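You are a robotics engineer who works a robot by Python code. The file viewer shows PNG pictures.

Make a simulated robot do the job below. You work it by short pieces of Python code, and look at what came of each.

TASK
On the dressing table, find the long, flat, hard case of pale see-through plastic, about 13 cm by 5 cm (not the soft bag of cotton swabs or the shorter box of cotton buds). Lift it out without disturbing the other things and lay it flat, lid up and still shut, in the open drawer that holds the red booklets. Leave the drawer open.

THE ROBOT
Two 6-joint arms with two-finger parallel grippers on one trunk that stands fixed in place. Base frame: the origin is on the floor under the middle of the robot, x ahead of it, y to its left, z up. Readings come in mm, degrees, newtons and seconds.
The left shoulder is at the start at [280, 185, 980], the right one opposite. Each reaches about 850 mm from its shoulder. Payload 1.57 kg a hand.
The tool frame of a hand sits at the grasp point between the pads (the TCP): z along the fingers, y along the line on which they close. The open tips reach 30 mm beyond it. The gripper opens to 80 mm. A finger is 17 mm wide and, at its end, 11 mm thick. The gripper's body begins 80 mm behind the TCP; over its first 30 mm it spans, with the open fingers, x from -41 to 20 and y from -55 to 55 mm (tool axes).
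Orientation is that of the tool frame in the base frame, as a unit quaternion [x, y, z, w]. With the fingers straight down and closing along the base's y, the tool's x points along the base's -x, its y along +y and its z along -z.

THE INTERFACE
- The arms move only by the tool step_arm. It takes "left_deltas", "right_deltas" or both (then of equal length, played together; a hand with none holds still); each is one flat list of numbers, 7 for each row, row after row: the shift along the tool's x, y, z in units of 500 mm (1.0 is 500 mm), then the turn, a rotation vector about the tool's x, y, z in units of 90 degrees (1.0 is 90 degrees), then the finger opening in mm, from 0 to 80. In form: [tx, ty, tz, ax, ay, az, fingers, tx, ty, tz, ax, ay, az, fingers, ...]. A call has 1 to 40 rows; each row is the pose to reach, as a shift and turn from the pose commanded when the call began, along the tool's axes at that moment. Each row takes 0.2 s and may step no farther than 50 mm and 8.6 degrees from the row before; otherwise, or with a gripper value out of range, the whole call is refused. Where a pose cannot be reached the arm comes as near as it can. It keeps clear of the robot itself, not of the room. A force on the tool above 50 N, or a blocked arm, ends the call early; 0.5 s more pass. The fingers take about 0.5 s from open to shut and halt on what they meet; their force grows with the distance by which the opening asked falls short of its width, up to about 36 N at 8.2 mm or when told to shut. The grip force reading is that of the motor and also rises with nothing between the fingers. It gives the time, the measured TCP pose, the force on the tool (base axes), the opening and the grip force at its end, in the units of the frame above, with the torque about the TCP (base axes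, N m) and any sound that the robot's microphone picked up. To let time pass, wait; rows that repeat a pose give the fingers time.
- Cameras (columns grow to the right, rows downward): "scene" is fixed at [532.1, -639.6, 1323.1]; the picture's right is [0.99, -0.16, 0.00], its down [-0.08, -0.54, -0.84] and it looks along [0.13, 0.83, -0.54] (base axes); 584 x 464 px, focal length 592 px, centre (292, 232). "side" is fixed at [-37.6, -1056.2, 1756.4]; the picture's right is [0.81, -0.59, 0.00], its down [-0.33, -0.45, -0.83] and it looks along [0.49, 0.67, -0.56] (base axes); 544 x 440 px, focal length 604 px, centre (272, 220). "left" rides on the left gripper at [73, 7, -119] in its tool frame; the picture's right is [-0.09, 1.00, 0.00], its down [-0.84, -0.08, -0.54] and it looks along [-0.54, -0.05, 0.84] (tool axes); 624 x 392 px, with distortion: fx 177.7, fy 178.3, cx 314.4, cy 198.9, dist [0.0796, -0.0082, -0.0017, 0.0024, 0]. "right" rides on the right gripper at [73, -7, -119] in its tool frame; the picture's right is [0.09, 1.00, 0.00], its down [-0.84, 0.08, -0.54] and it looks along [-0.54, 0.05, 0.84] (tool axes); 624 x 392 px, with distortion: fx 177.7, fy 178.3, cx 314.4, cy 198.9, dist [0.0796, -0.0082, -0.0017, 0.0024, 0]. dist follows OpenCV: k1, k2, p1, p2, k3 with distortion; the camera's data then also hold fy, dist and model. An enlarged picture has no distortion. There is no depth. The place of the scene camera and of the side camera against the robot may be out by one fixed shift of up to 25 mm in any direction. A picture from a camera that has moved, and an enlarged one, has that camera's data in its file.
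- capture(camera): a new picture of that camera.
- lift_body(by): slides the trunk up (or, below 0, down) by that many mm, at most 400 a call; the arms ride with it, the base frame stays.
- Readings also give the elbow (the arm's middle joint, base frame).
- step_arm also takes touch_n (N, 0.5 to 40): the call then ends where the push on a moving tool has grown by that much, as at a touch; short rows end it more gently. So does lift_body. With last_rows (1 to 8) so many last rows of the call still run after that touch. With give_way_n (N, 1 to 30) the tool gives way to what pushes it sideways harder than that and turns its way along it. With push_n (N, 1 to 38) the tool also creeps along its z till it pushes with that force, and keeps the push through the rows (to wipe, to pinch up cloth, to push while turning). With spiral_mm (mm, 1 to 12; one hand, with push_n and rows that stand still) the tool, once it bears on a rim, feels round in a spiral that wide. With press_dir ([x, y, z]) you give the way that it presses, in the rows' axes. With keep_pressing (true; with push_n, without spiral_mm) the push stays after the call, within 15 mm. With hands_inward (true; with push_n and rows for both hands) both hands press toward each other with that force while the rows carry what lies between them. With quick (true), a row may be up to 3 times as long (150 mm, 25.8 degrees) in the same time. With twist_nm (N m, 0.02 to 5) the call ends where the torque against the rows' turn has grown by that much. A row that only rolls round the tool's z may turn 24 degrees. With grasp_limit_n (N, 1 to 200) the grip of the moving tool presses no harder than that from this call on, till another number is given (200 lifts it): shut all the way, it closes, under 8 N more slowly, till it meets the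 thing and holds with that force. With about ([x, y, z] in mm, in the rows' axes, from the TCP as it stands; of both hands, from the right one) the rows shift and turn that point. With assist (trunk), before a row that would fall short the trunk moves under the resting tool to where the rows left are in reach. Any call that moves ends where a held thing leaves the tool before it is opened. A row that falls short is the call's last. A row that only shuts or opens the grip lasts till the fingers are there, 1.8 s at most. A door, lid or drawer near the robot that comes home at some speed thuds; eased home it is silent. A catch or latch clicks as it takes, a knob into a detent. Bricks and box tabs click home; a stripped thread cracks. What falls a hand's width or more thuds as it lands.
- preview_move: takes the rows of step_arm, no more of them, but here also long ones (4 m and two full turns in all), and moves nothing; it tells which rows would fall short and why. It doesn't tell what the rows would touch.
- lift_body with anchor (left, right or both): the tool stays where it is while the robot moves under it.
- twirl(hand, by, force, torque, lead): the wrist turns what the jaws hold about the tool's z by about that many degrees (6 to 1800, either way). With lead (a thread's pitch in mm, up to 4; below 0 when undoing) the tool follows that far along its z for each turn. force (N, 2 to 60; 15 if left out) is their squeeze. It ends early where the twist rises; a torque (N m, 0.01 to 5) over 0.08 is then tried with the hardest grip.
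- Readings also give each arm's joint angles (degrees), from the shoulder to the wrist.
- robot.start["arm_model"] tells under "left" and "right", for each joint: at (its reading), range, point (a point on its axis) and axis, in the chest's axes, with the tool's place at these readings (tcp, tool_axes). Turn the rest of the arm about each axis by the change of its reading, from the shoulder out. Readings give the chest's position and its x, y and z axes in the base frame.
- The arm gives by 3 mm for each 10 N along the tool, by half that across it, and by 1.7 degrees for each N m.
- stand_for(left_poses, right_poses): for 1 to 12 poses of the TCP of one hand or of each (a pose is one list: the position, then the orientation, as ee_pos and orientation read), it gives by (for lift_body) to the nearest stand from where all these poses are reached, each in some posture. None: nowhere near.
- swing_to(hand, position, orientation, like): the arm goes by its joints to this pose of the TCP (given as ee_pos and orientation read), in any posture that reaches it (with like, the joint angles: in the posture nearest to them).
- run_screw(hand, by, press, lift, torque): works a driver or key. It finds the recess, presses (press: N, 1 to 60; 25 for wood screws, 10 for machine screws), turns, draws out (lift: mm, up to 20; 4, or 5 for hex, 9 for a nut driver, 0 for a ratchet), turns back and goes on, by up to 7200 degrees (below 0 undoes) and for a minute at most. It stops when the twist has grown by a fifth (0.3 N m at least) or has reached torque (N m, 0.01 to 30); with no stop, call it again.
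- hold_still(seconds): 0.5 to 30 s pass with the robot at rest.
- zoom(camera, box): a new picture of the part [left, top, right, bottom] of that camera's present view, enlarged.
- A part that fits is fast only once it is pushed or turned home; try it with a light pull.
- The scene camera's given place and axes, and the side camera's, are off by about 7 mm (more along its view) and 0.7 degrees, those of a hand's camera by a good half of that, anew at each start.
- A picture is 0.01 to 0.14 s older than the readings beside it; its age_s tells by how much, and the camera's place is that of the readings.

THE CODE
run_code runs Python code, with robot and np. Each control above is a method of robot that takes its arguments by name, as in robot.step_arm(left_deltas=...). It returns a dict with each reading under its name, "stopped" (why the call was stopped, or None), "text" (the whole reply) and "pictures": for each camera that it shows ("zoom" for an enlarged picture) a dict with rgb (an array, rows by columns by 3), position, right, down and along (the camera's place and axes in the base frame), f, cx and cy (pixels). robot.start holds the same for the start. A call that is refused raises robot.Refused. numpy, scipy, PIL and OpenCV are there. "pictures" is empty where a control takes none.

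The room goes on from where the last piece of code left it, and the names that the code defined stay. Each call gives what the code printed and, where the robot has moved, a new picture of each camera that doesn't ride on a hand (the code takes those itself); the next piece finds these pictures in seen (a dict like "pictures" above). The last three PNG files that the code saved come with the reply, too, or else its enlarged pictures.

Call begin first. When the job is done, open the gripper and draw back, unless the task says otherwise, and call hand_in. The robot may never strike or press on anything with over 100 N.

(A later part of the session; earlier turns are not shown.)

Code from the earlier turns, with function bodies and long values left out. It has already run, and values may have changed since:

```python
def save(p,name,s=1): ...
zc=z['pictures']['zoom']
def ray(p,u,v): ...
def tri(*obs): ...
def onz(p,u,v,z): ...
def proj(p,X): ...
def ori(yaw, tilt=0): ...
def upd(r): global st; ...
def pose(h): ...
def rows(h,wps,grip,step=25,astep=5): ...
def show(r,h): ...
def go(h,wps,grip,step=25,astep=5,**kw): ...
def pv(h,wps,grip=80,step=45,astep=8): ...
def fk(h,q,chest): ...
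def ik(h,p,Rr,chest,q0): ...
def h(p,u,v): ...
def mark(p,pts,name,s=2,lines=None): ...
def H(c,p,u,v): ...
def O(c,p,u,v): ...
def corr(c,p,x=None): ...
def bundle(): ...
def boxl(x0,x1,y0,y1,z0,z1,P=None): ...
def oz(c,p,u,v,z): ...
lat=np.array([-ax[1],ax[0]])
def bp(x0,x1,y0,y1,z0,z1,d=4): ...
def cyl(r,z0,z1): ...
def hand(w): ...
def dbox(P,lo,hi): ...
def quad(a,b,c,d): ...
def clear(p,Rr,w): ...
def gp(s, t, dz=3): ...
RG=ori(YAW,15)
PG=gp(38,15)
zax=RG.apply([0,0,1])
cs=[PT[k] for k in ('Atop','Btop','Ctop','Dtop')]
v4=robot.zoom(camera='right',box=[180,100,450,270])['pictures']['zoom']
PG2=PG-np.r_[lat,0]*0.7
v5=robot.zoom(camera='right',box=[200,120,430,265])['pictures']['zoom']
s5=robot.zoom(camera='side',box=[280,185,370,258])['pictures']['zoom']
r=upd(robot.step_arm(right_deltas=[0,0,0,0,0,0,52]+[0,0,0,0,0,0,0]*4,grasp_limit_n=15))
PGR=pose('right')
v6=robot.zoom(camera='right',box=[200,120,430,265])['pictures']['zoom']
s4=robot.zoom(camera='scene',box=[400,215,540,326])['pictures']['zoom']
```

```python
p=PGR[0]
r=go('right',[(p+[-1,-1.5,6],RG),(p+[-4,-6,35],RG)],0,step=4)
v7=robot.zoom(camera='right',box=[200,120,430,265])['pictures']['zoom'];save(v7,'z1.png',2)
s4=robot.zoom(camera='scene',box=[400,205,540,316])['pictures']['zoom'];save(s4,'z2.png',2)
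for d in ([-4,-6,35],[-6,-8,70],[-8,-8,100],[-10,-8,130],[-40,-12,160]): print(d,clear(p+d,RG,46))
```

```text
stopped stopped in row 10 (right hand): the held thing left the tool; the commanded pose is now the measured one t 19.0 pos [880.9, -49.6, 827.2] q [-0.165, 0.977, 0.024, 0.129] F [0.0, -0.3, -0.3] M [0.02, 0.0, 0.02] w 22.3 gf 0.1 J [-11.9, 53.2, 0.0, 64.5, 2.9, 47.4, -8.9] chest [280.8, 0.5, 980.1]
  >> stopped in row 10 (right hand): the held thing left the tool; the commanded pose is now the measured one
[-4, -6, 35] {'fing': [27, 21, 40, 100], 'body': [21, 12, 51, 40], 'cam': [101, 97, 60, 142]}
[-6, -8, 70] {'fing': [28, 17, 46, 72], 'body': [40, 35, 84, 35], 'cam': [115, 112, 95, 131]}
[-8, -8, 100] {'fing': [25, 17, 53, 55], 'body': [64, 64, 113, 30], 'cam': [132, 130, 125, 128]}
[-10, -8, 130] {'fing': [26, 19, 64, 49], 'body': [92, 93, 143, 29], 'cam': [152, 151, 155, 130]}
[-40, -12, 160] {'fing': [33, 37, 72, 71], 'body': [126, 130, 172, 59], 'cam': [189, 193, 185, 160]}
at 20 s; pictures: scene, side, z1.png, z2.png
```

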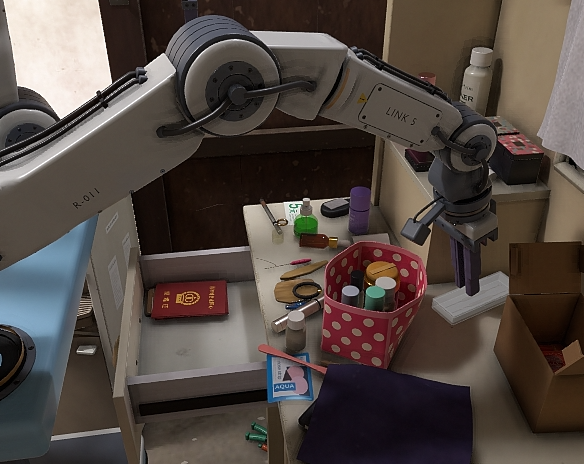

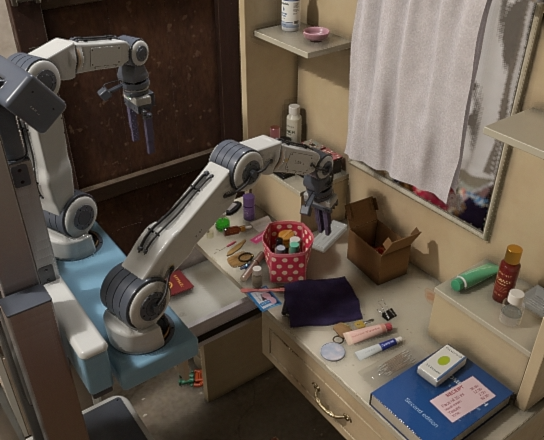

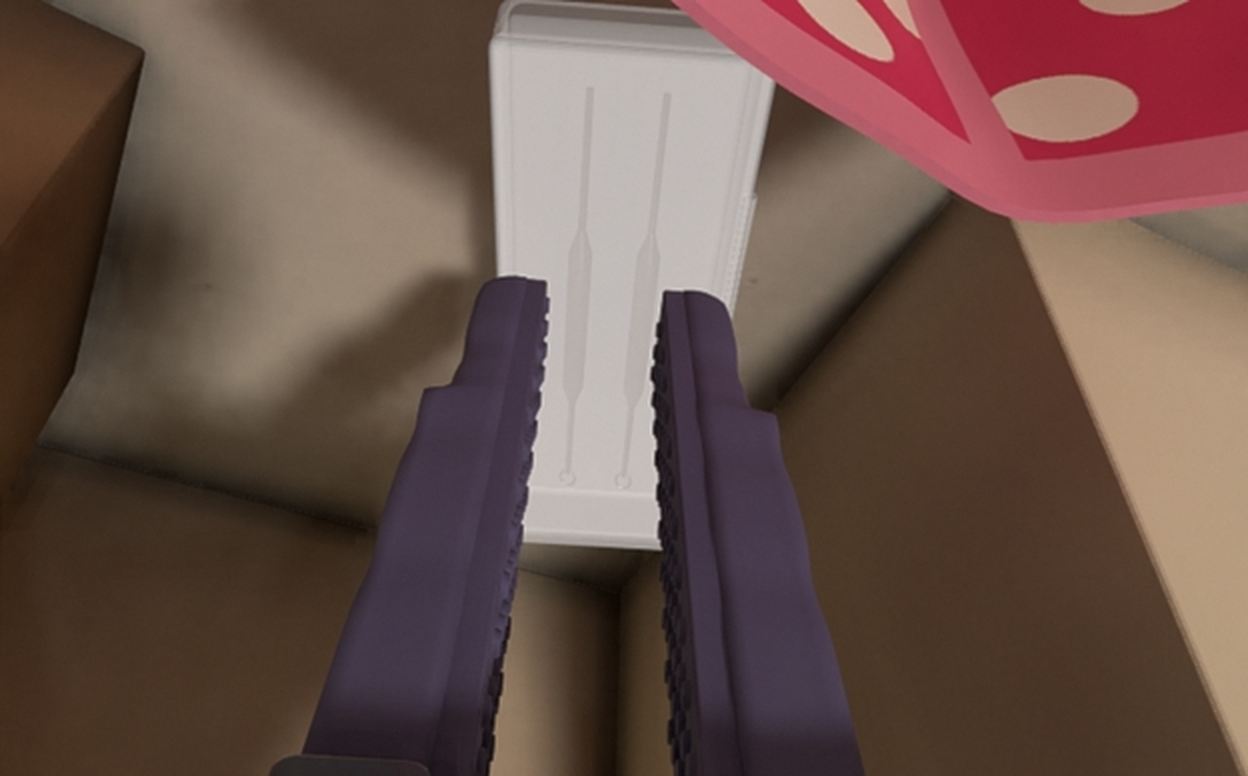

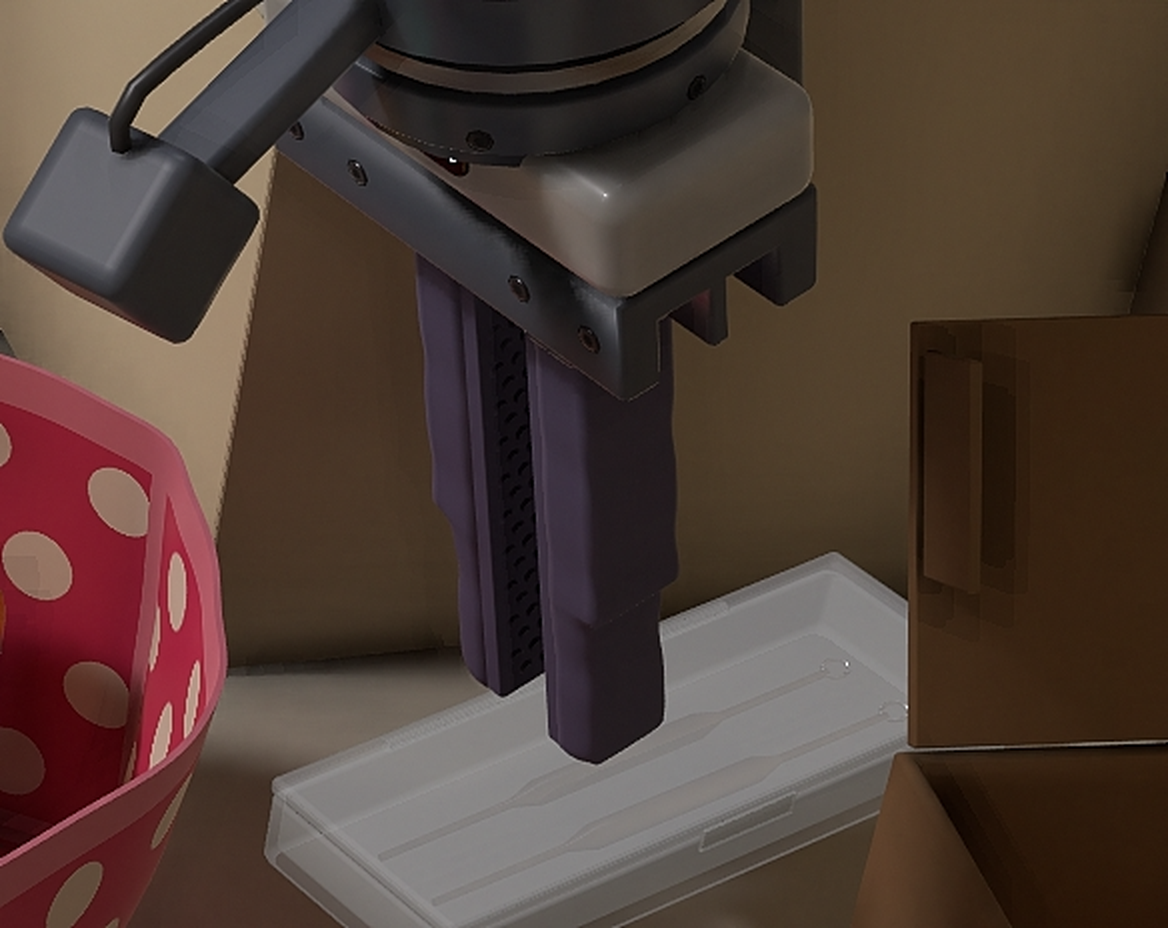

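```python
print(r['text'])
a=robot.zoom(camera='scene',box=[425,262,522,339])['pictures']['zoom'];save(a,'z1.png',2)
b=robot.zoom(camera='side',box=[295,205,365,262])['pictures']['zoom'];save(b,'z2.png',2)
c_=robot.zoom(camera='right',box=[275,100,379,165])['pictures']['zoom'];save(c_,'z3.png',2)
```

```text
t: 19.0
left_ee_pos: [535.2, 291.1, 1060.6]
left_orientation: [0.0, 1.0, -0.001, 0.0]
left_force: [-0.2, 1.0, 0.0]
left_moment: [-0.04, 0.0, -0.01]
left_gripper_width: 79.8
left_grip_force: 0.1
left_joint angles: [22.6, -9.0, 0.0, 110.8, 0.0, 78.1, -22.6]
left_elbow: [264.7, 178.3, 1310.0]
right_ee_pos: [880.9, -49.6, 827.2]
right_orientation: [-0.165, 0.977, 0.024, 0.129]
right_force: [0.0, -0.3, -0.3]
right_moment: [0.02, 0.0, 0.02]
right_gripper_width: 22.3
right_grip_force: 0.1
right_joint angles: [-11.9, 53.2, 0.0, 64.5, 2.9, 47.4, -8.9]
right_elbow: [559.4, -124.8, 1148.3]
right joints allow a turn about the tool's z of: [180.0, -160.0]
trunk travel left (down, up): [-575.0, 415.0]
chest position: [280.8, 0.5, 980.1]
chest axes: [[1.0, 0.0, -0.0001], [0.0, 1.0, 0.0], [0.0001, 0.0, 1.0]]
stopped in row 10 (right hand): the held thing left the tool; the commanded pose is now the measured one
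at 20 s; pictures: z1.png, z2.png, z3.png
```

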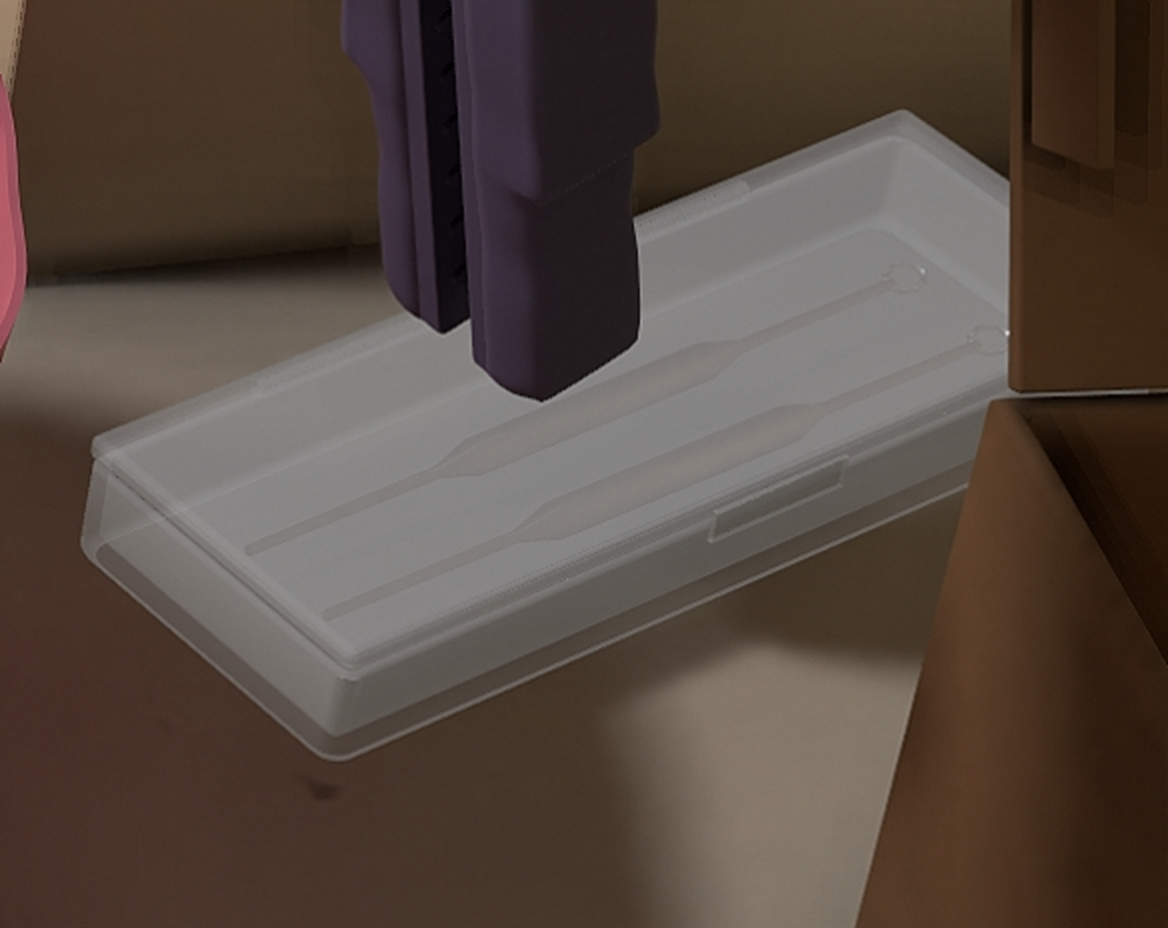

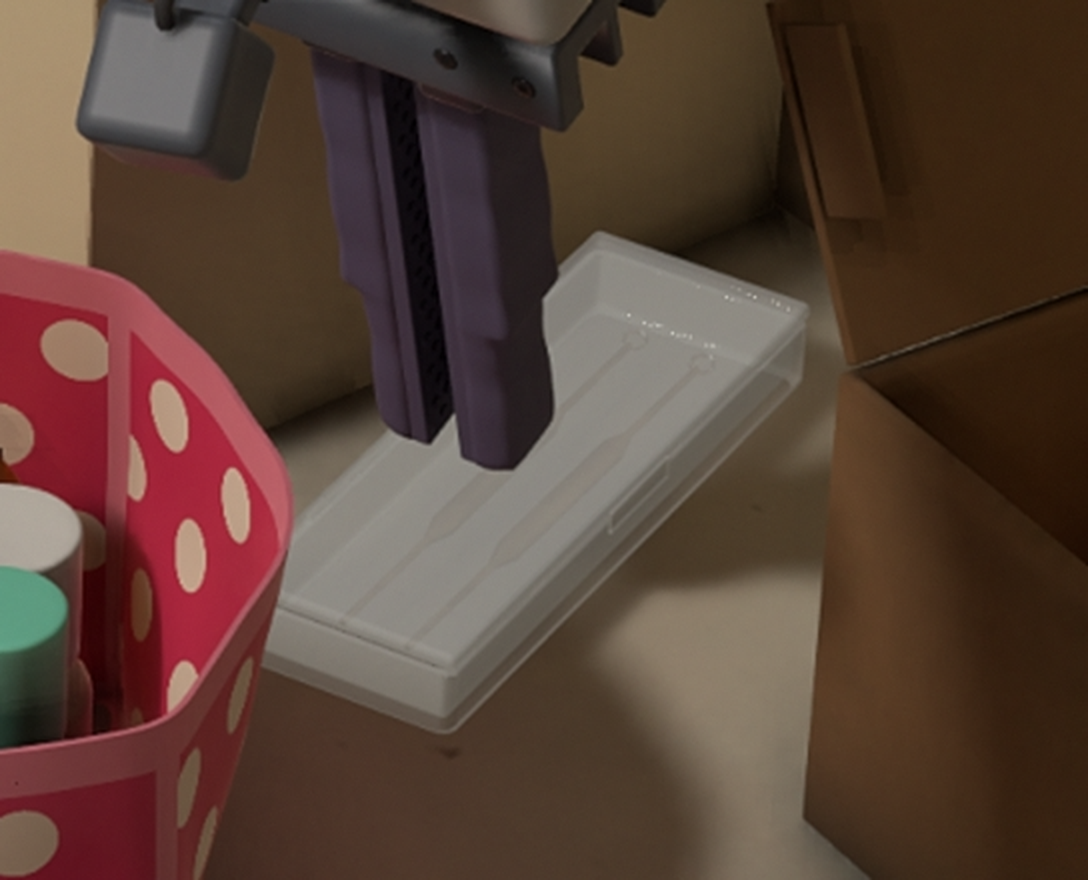

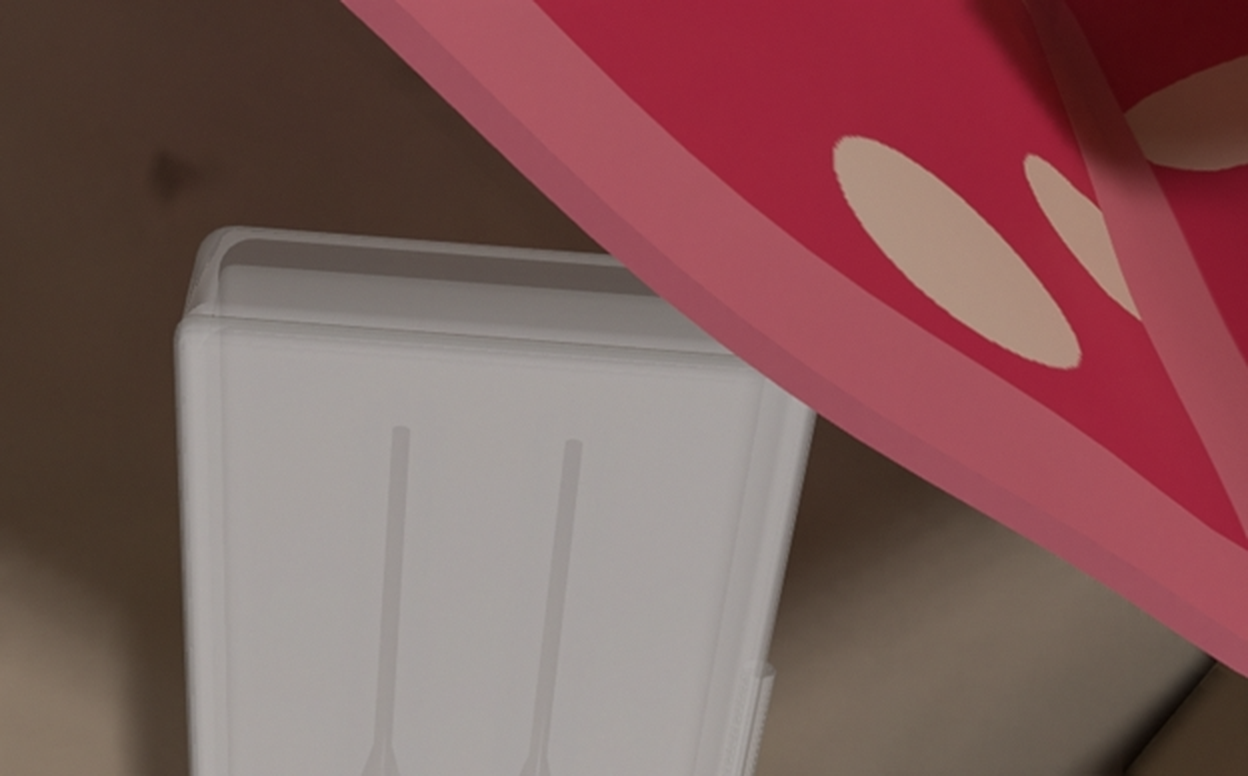

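```python
r=go('right',[(pose('right')[0]+[0,2,10],RG)],60,step=4)
r=upd(robot.hold_still(seconds=3));show(r,'right');F0=np.array(r['right_force']);M0=np.array(r['right_moment'])
v8=robot.zoom(camera='right',box=[220,100,420,226])['pictures']['zoom'];save(v8,'z1.png',2)
print([oz('S',a,*uv,775) for uv in [(92,437),(350,665),(903,109)]],[oz('D',b,*uv,775) for uv in [(449,664),(598,231),(810,304)]])
print('before',[onz(corr('S',zc),*uv,775) for uv in [(107,243),(170,304),(324,160)]])
```

```text
stopped None t 20.7 pos [883.2, -48.2, 837.5] q [-0.165, 0.978, 0.024, 0.128] F [-0.7, 0.7, 0.7] M [0.02, 0.0, 0.0] w 60.1 gf 0.0 J [-12.1, 52.5, 0.0, 63.6, 2.7, 49.1, -8.6] chest [280.8, 0.5, 980.1]
stopped None t 23.7 pos [883.1, -48.2, 837.5] q [-0.165, 0.978, 0.024, 0.128] F [0.0, 0.4, 0.3] M [0.01, -0.01, 0.01] w 60.1 gf 0.1 J [-12.1, 52.5, 0.0, 63.6, 2.7, 49.0, -8.6] chest [280.8, 0.5, 980.1]
[array([845.7, -34.2, 775. ]), array([860.4, -78. , 775. ]), array([971.1,  11.4, 775. ])] [array([860.4, -77.2, 775. ]), array([971.2,  11.8, 775. ]), array([987.1, -30. , 775. ])]
before [array([848.7, -30.7, 775. ]), array([861., -75., 775.]), array([975.1,  12.5, 775. ])]
at 24 s; pictures: scene, side, z1.png
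```

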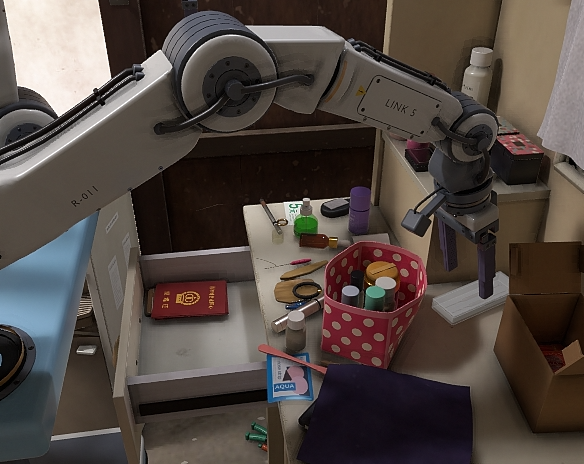

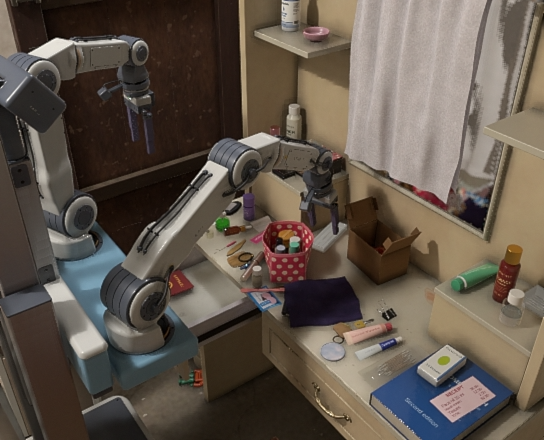

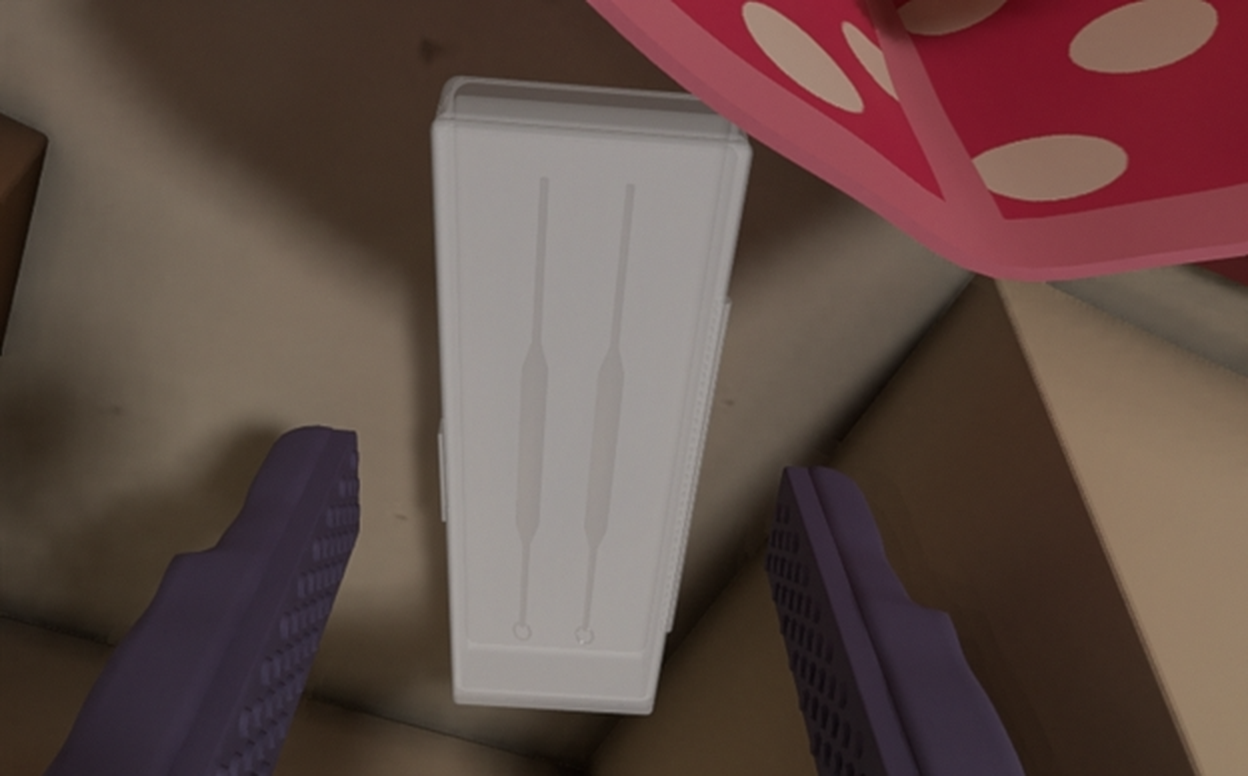

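```python
cc=[oz('R',v8,*uv,775) for uv in [(753,142),(431,122),(453,704),(653,716)]];print(cc)
N0=((cc[0]+cc[1])/2)[:2];Fq=((cc[2]+cc[3])/2)[:2];YAW=np.degrees(np.arctan2(*(Fq-N0)[::-1]));print(N0,Fq,YAW,np.linalg.norm(Fq-N0))
ax=np.array([np.cos(np.radians(YAW)),np.sin(np.radians(YAW))]);lat=np.array([-ax[1],ax[0]])
RG=ori(YAW,15);PG=gp(46,15,dz=2.5)+np.r_[lat,0]*0.5;zax=RG.apply([0,0,1]);print(PG,clear(PG,RG,60))
r=go('right',[(PG-zax*35,RG)],60,step=4)
r=go('right',[(PG,RG)],60,step=3,touch_n=2.5)
r=upd(robot.hold_still(seconds=1));show(r,'right')
e0=robot.zoom(camera='scene',box=[425,255,522,332])['pictures']['zoom'];save(e0,'z1.png',2)
r=upd(robot.step_arm(right_deltas=[0,0,0,0,0,0,52]+[0,0,0,0,0,0,0]*6,grasp_limit_n=26));show(r,'right')
r=upd(robot.hold_still(seconds=1));show(r,'right')
e1=robot.zoom(camera='scene',box=[425,255,522,332])['pictures']['zoom'];save(e1,'z2.png',2)
v9=robot.zoom(camera='right',box=[200,120,430,265])['pictures']['zoom'];save(v9,'z3.png',2)
```

```text
[array([845.3, -36.2, 775. ]), array([861.8, -78.7, 775. ]), array([988.9, -31.4, 775. ]), array([973.4,  12.3, 775. ])]
[853.55 -57.45] [981.15  -9.55] 20.57572603616042 136.29442395050506
[890.249303   -43.13931171 791.67773667] {'fing': [14, 27, 38, 129], 'body': [17, 15, 28, 34], 'cam': [92, 88, 24, 157]}
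stopped None t 25.0 pos [880.4, -45.6, 825.9] q [-0.177, 0.976, 0.022, 0.127] F [-0.3, -0.2, -0.1] M [0.0, 0.03, -0.01] w 60.1 gf 0.0 J [-12.3, 53.5, 0.0, 64.2, 2.7, 47.7, -9.9] chest [280.8, 0.5, 980.1]
stopped None t 27.9 pos [891.6, -43.2, 791.5] q [-0.182, 0.974, 0.021, 0.132] F [0.4, 0.0, 0.5] M [0.05, 0.02, 0.0] w 60.1 gf 0.1 J [-12.4, 58.1, 0.0, 61.9, 2.7, 44.9, -10.4] chest [280.8, 0.5, 980.1]
stopped None t 28.9 pos [891.3, -43.7, 791.5] q [-0.181, 0.974, 0.022, 0.131] F [0.3, 0.4, 1.7] M [0.02, 0.0, -0.05] w 60.1 gf 0.9 J [-12.4, 58.0, 0.0, 62.0, 2.8, 44.8, -10.5] chest [280.8, 0.5, 980.1]
stopped None t 30.8 pos [891.2, -43.7, 791.4] q [-0.181, 0.974, 0.022, 0.131] F [0.2, 1.1, 0.7] M [0.03, 0.01, -0.01] w 45.5 gf 23.0 J [-12.3, 58.1, 0.0, 62.0, 2.9, 44.8, -10.5] chest [280.8, 0.5, 980.1]
stopped None t 31.8 pos [891.2, -43.7, 791.4] q [-0.181, 0.974, 0.022, 0.131] F [-0.3, 0.5, 1.1] M [0.01, -0.03, -0.02] w 45.5 gf 23.0 J [-12.3, 58.1, 0.0, 62.0, 2.9, 44.8, -10.5] chest [280.8, 0.5, 980.1]
at 32 s; pictures: scene, side, z1.png, z2.png, z3.png
```

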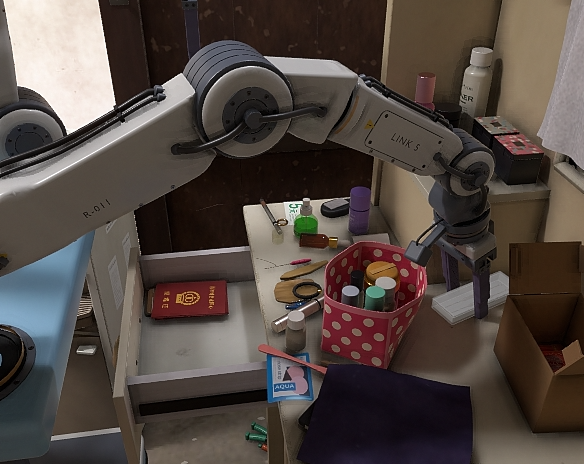

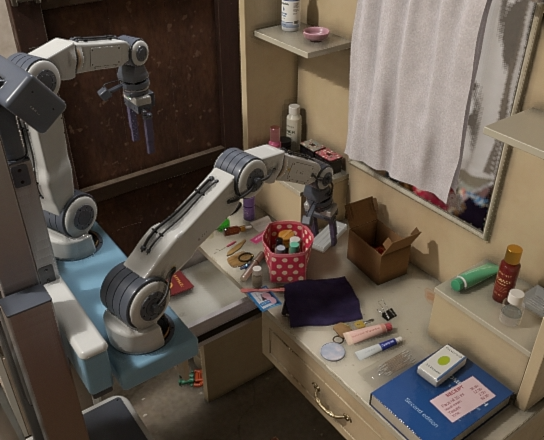

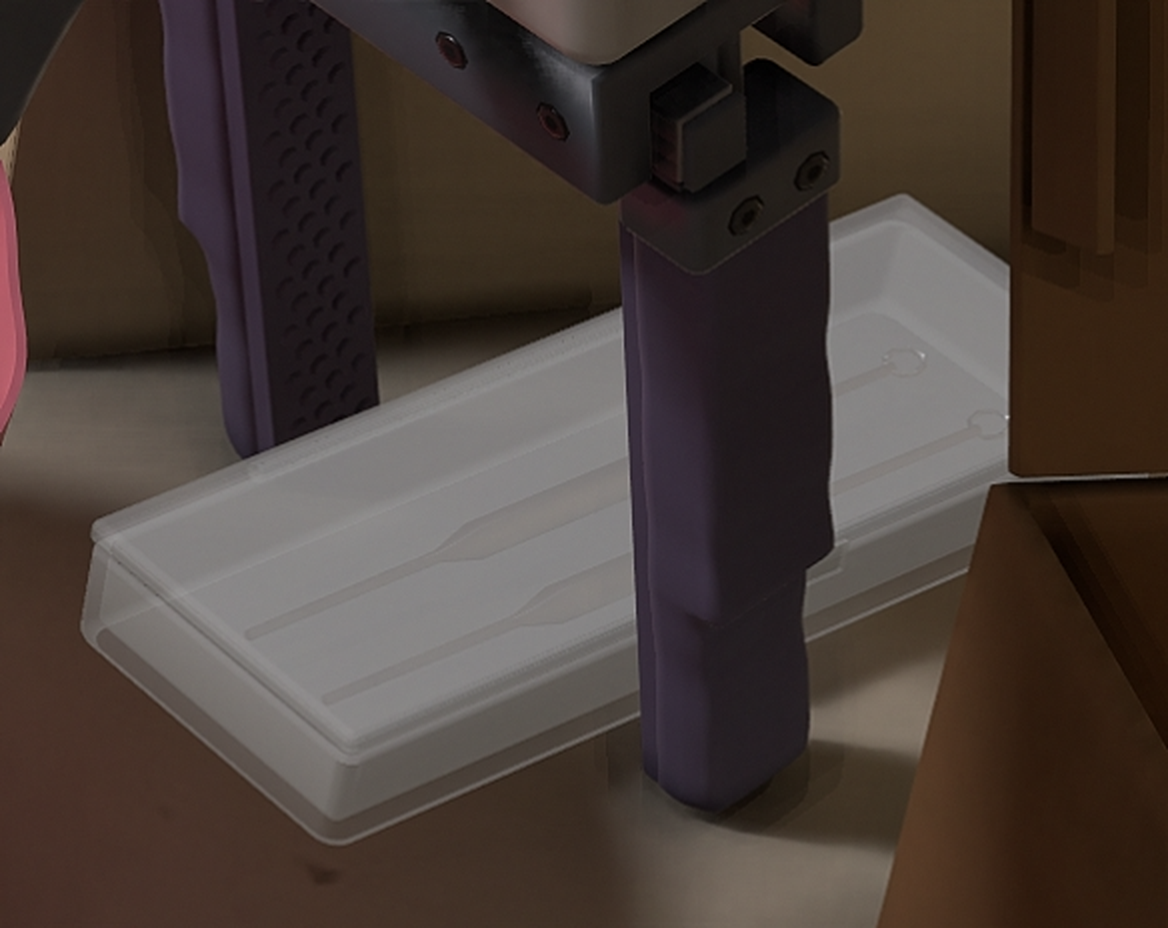

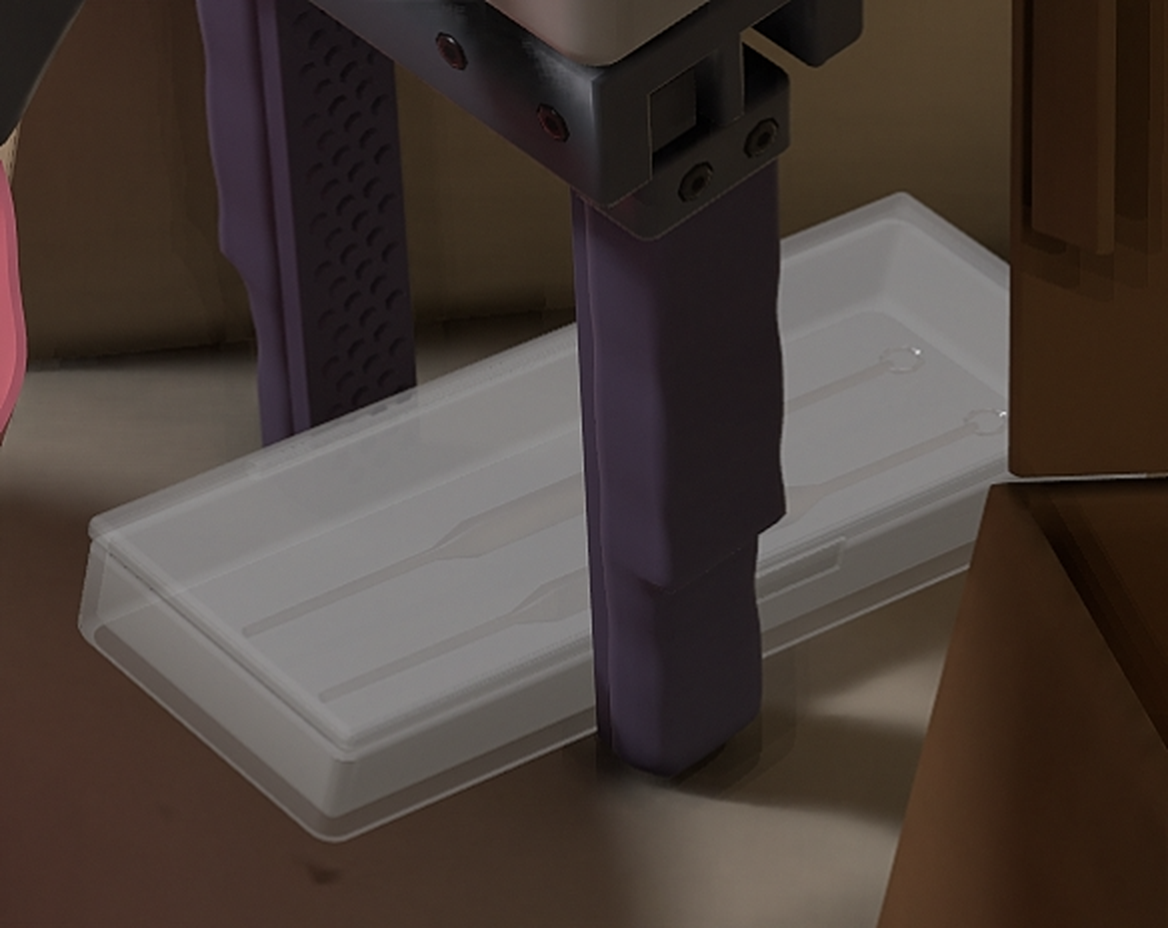

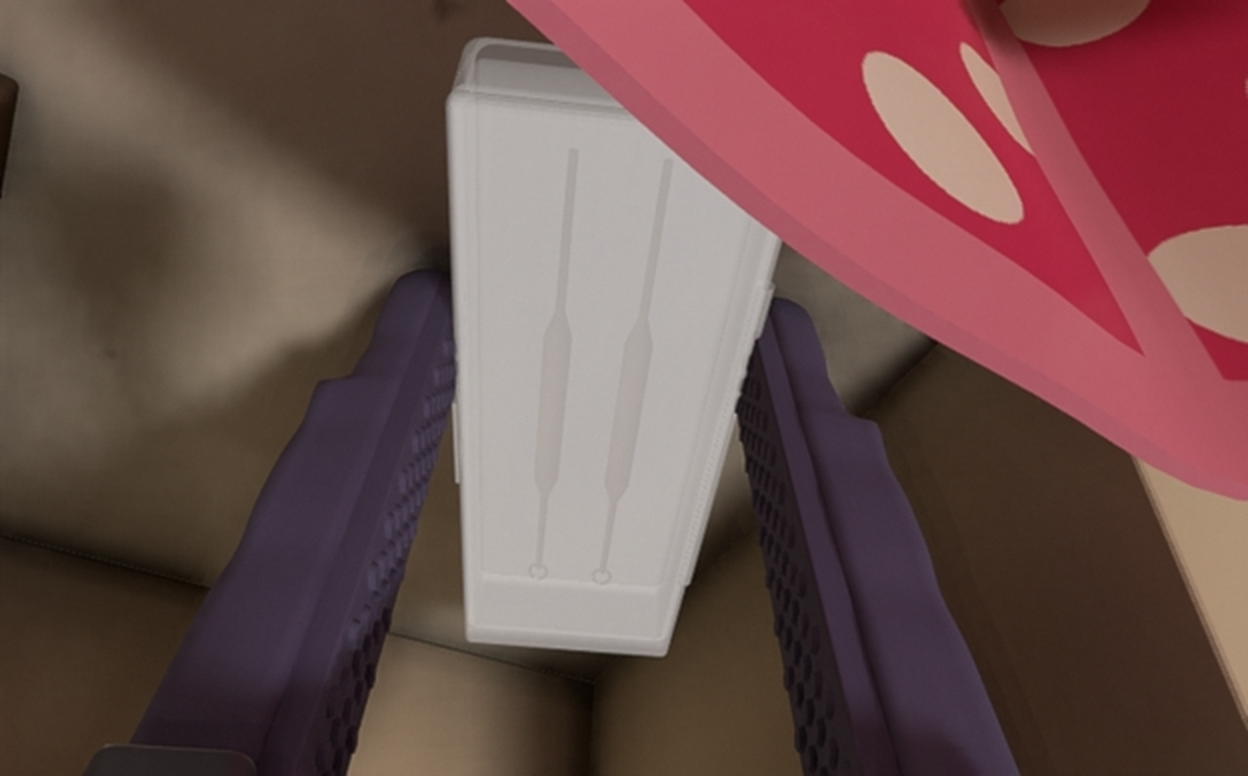

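```python
PGR=pose('right');p=PGR[0]
r=go('right',[(p+[0,0,5],PGR[1])],0,step=1.5)
r=upd(robot.hold_still(seconds=1));show(r,'right')
e2=robot.zoom(camera='scene',box=[425,255,522,332])['pictures']['zoom'];save(e2,'z2.png',2)
v10=robot.zoom(camera='right',box=[200,120,430,265])['pictures']['zoom'];save(v10,'z3.png',2)
```

```text
stopped None t 32.9 pos [889.3, -43.3, 794.5] q [-0.181, 0.974, 0.022, 0.13] F [0.6, 0.0, -1.0] M [-0.01, -0.02, 0.01] w 45.5 gf 23.4 J [-12.4, 57.8, 0.0, 61.9, 2.8, 45.3, -10.4] chest [280.8, 0.5, 980.1]
stopped None t 33.9 pos [889.5, -43.3, 794.6] q [-0.181, 0.974, 0.022, 0.13] F [0.0, 0.5, -1.3] M [-0.03, 0.0, -0.03] w 45.5 gf 23.3 J [-12.4, 57.7, 0.0, 61.9, 2.8, 45.3, -10.4] chest [280.8, 0.5, 980.1]
at 34 s; pictures: scene, side, z2.png, z3.png
```

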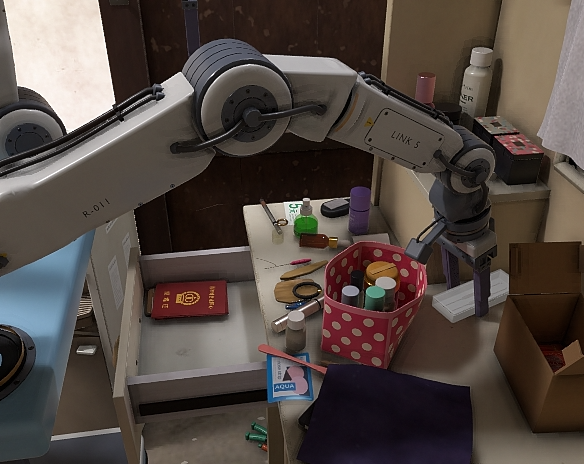

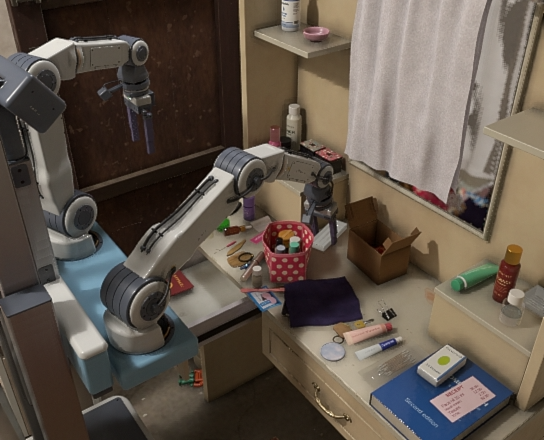

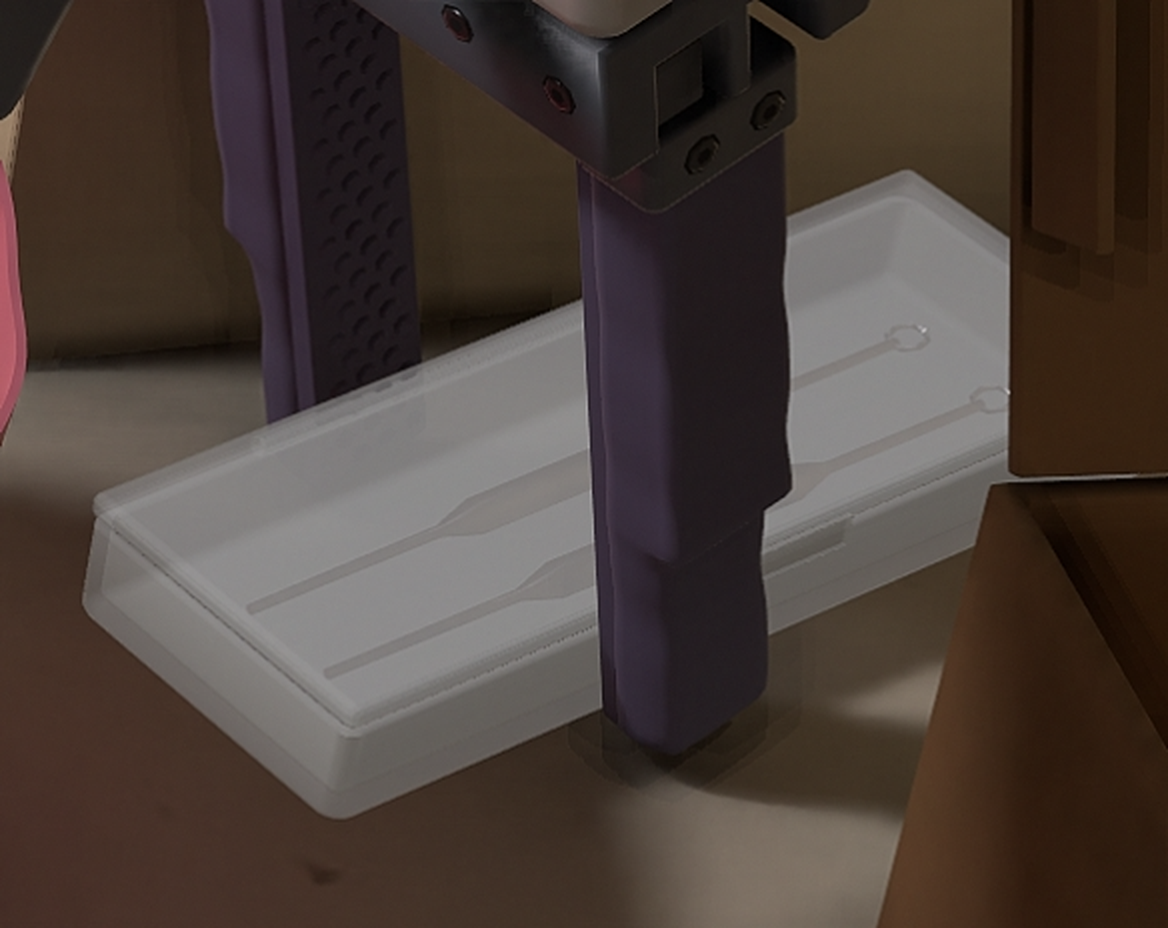

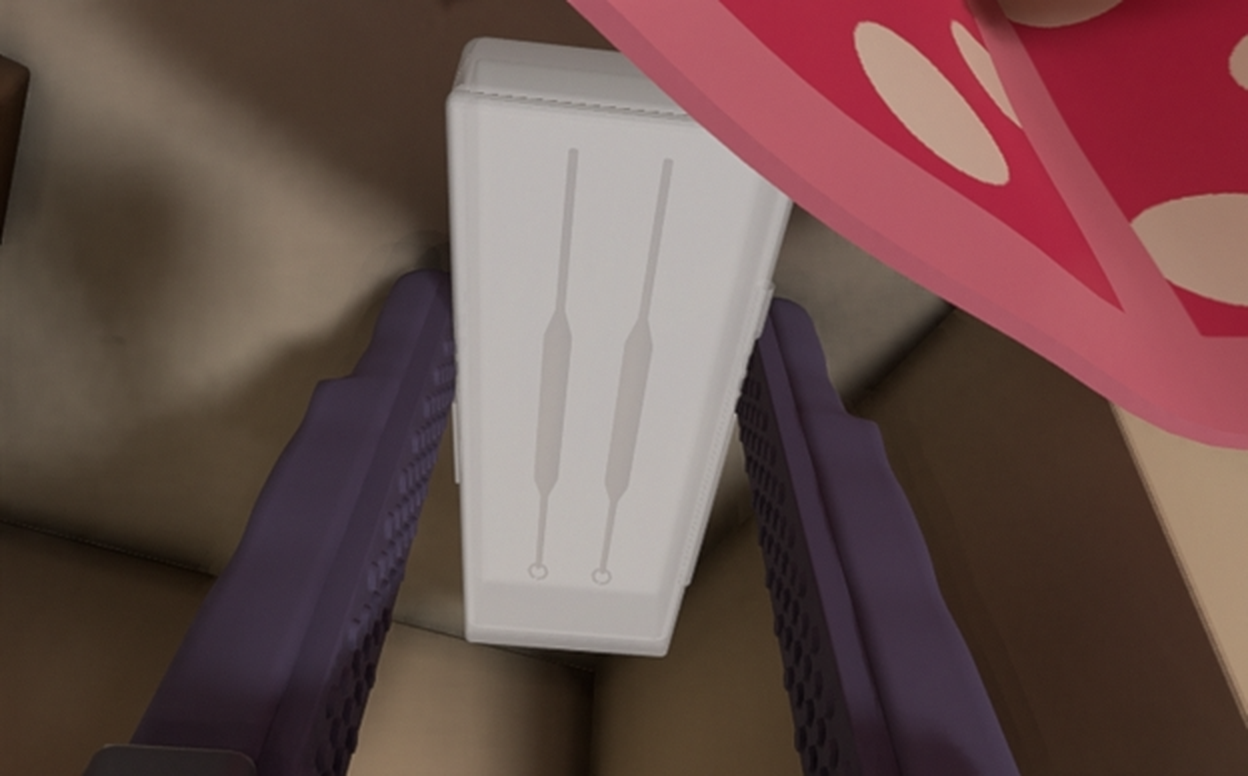

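```python
r=upd(robot.hold_still(seconds=3));show(r,'right')
v11=robot.zoom(camera='right',box=[200,120,430,265])['pictures']['zoom'];save(v11,'z1.png',2)
r=go('right',[(p+[-3,-4,25],PGR[1])],0,step=2)
r=upd(robot.hold_still(seconds=1));show(r,'right')
e2=robot.zoom(camera='scene',box=[425,245,522,322])['pictures']['zoom'];save(e2,'z2.png',2)
v12=robot.zoom(camera='right',box=[200,120,430,265])['pictures']['zoom'];save(v12,'z3.png',2)
```

```text
stopped None t 36.9 pos [889.5, -43.3, 794.6] q [-0.181, 0.974, 0.022, 0.13] F [0.3, 1.0, -0.8] M [-0.02, -0.02, 0.01] w 45.5 gf 22.3 J [-12.4, 57.8, 0.0, 61.9, 2.8, 45.3, -10.4] chest [280.8, 0.5, 980.1]
stopped None t 39.5 pos [889.4, -47.8, 818.4] q [-0.18, 0.974, 0.021, 0.132] F [0.3, -0.2, -0.3] M [0.02, -0.01, -0.01] w 45.5 gf 22.9 J [-11.9, 55.5, 0.0, 61.7, 2.9, 47.7, -10.9] chest [280.8, 0.5, 980.1]
stopped None t 40.5 pos [889.3, -47.8, 818.3] q [-0.181, 0.975, 0.022, 0.13] F [1.2, -0.6, -0.4] M [-0.03, 0.01, 0.01] w 45.5 gf 22.3 J [-11.9, 55.5, 0.0, 61.7, 2.9, 47.7, -10.9] chest [280.8, 0.5, 980.1]
at 41 s; pictures: scene, side, z1.png, z2.png, z3.png
```

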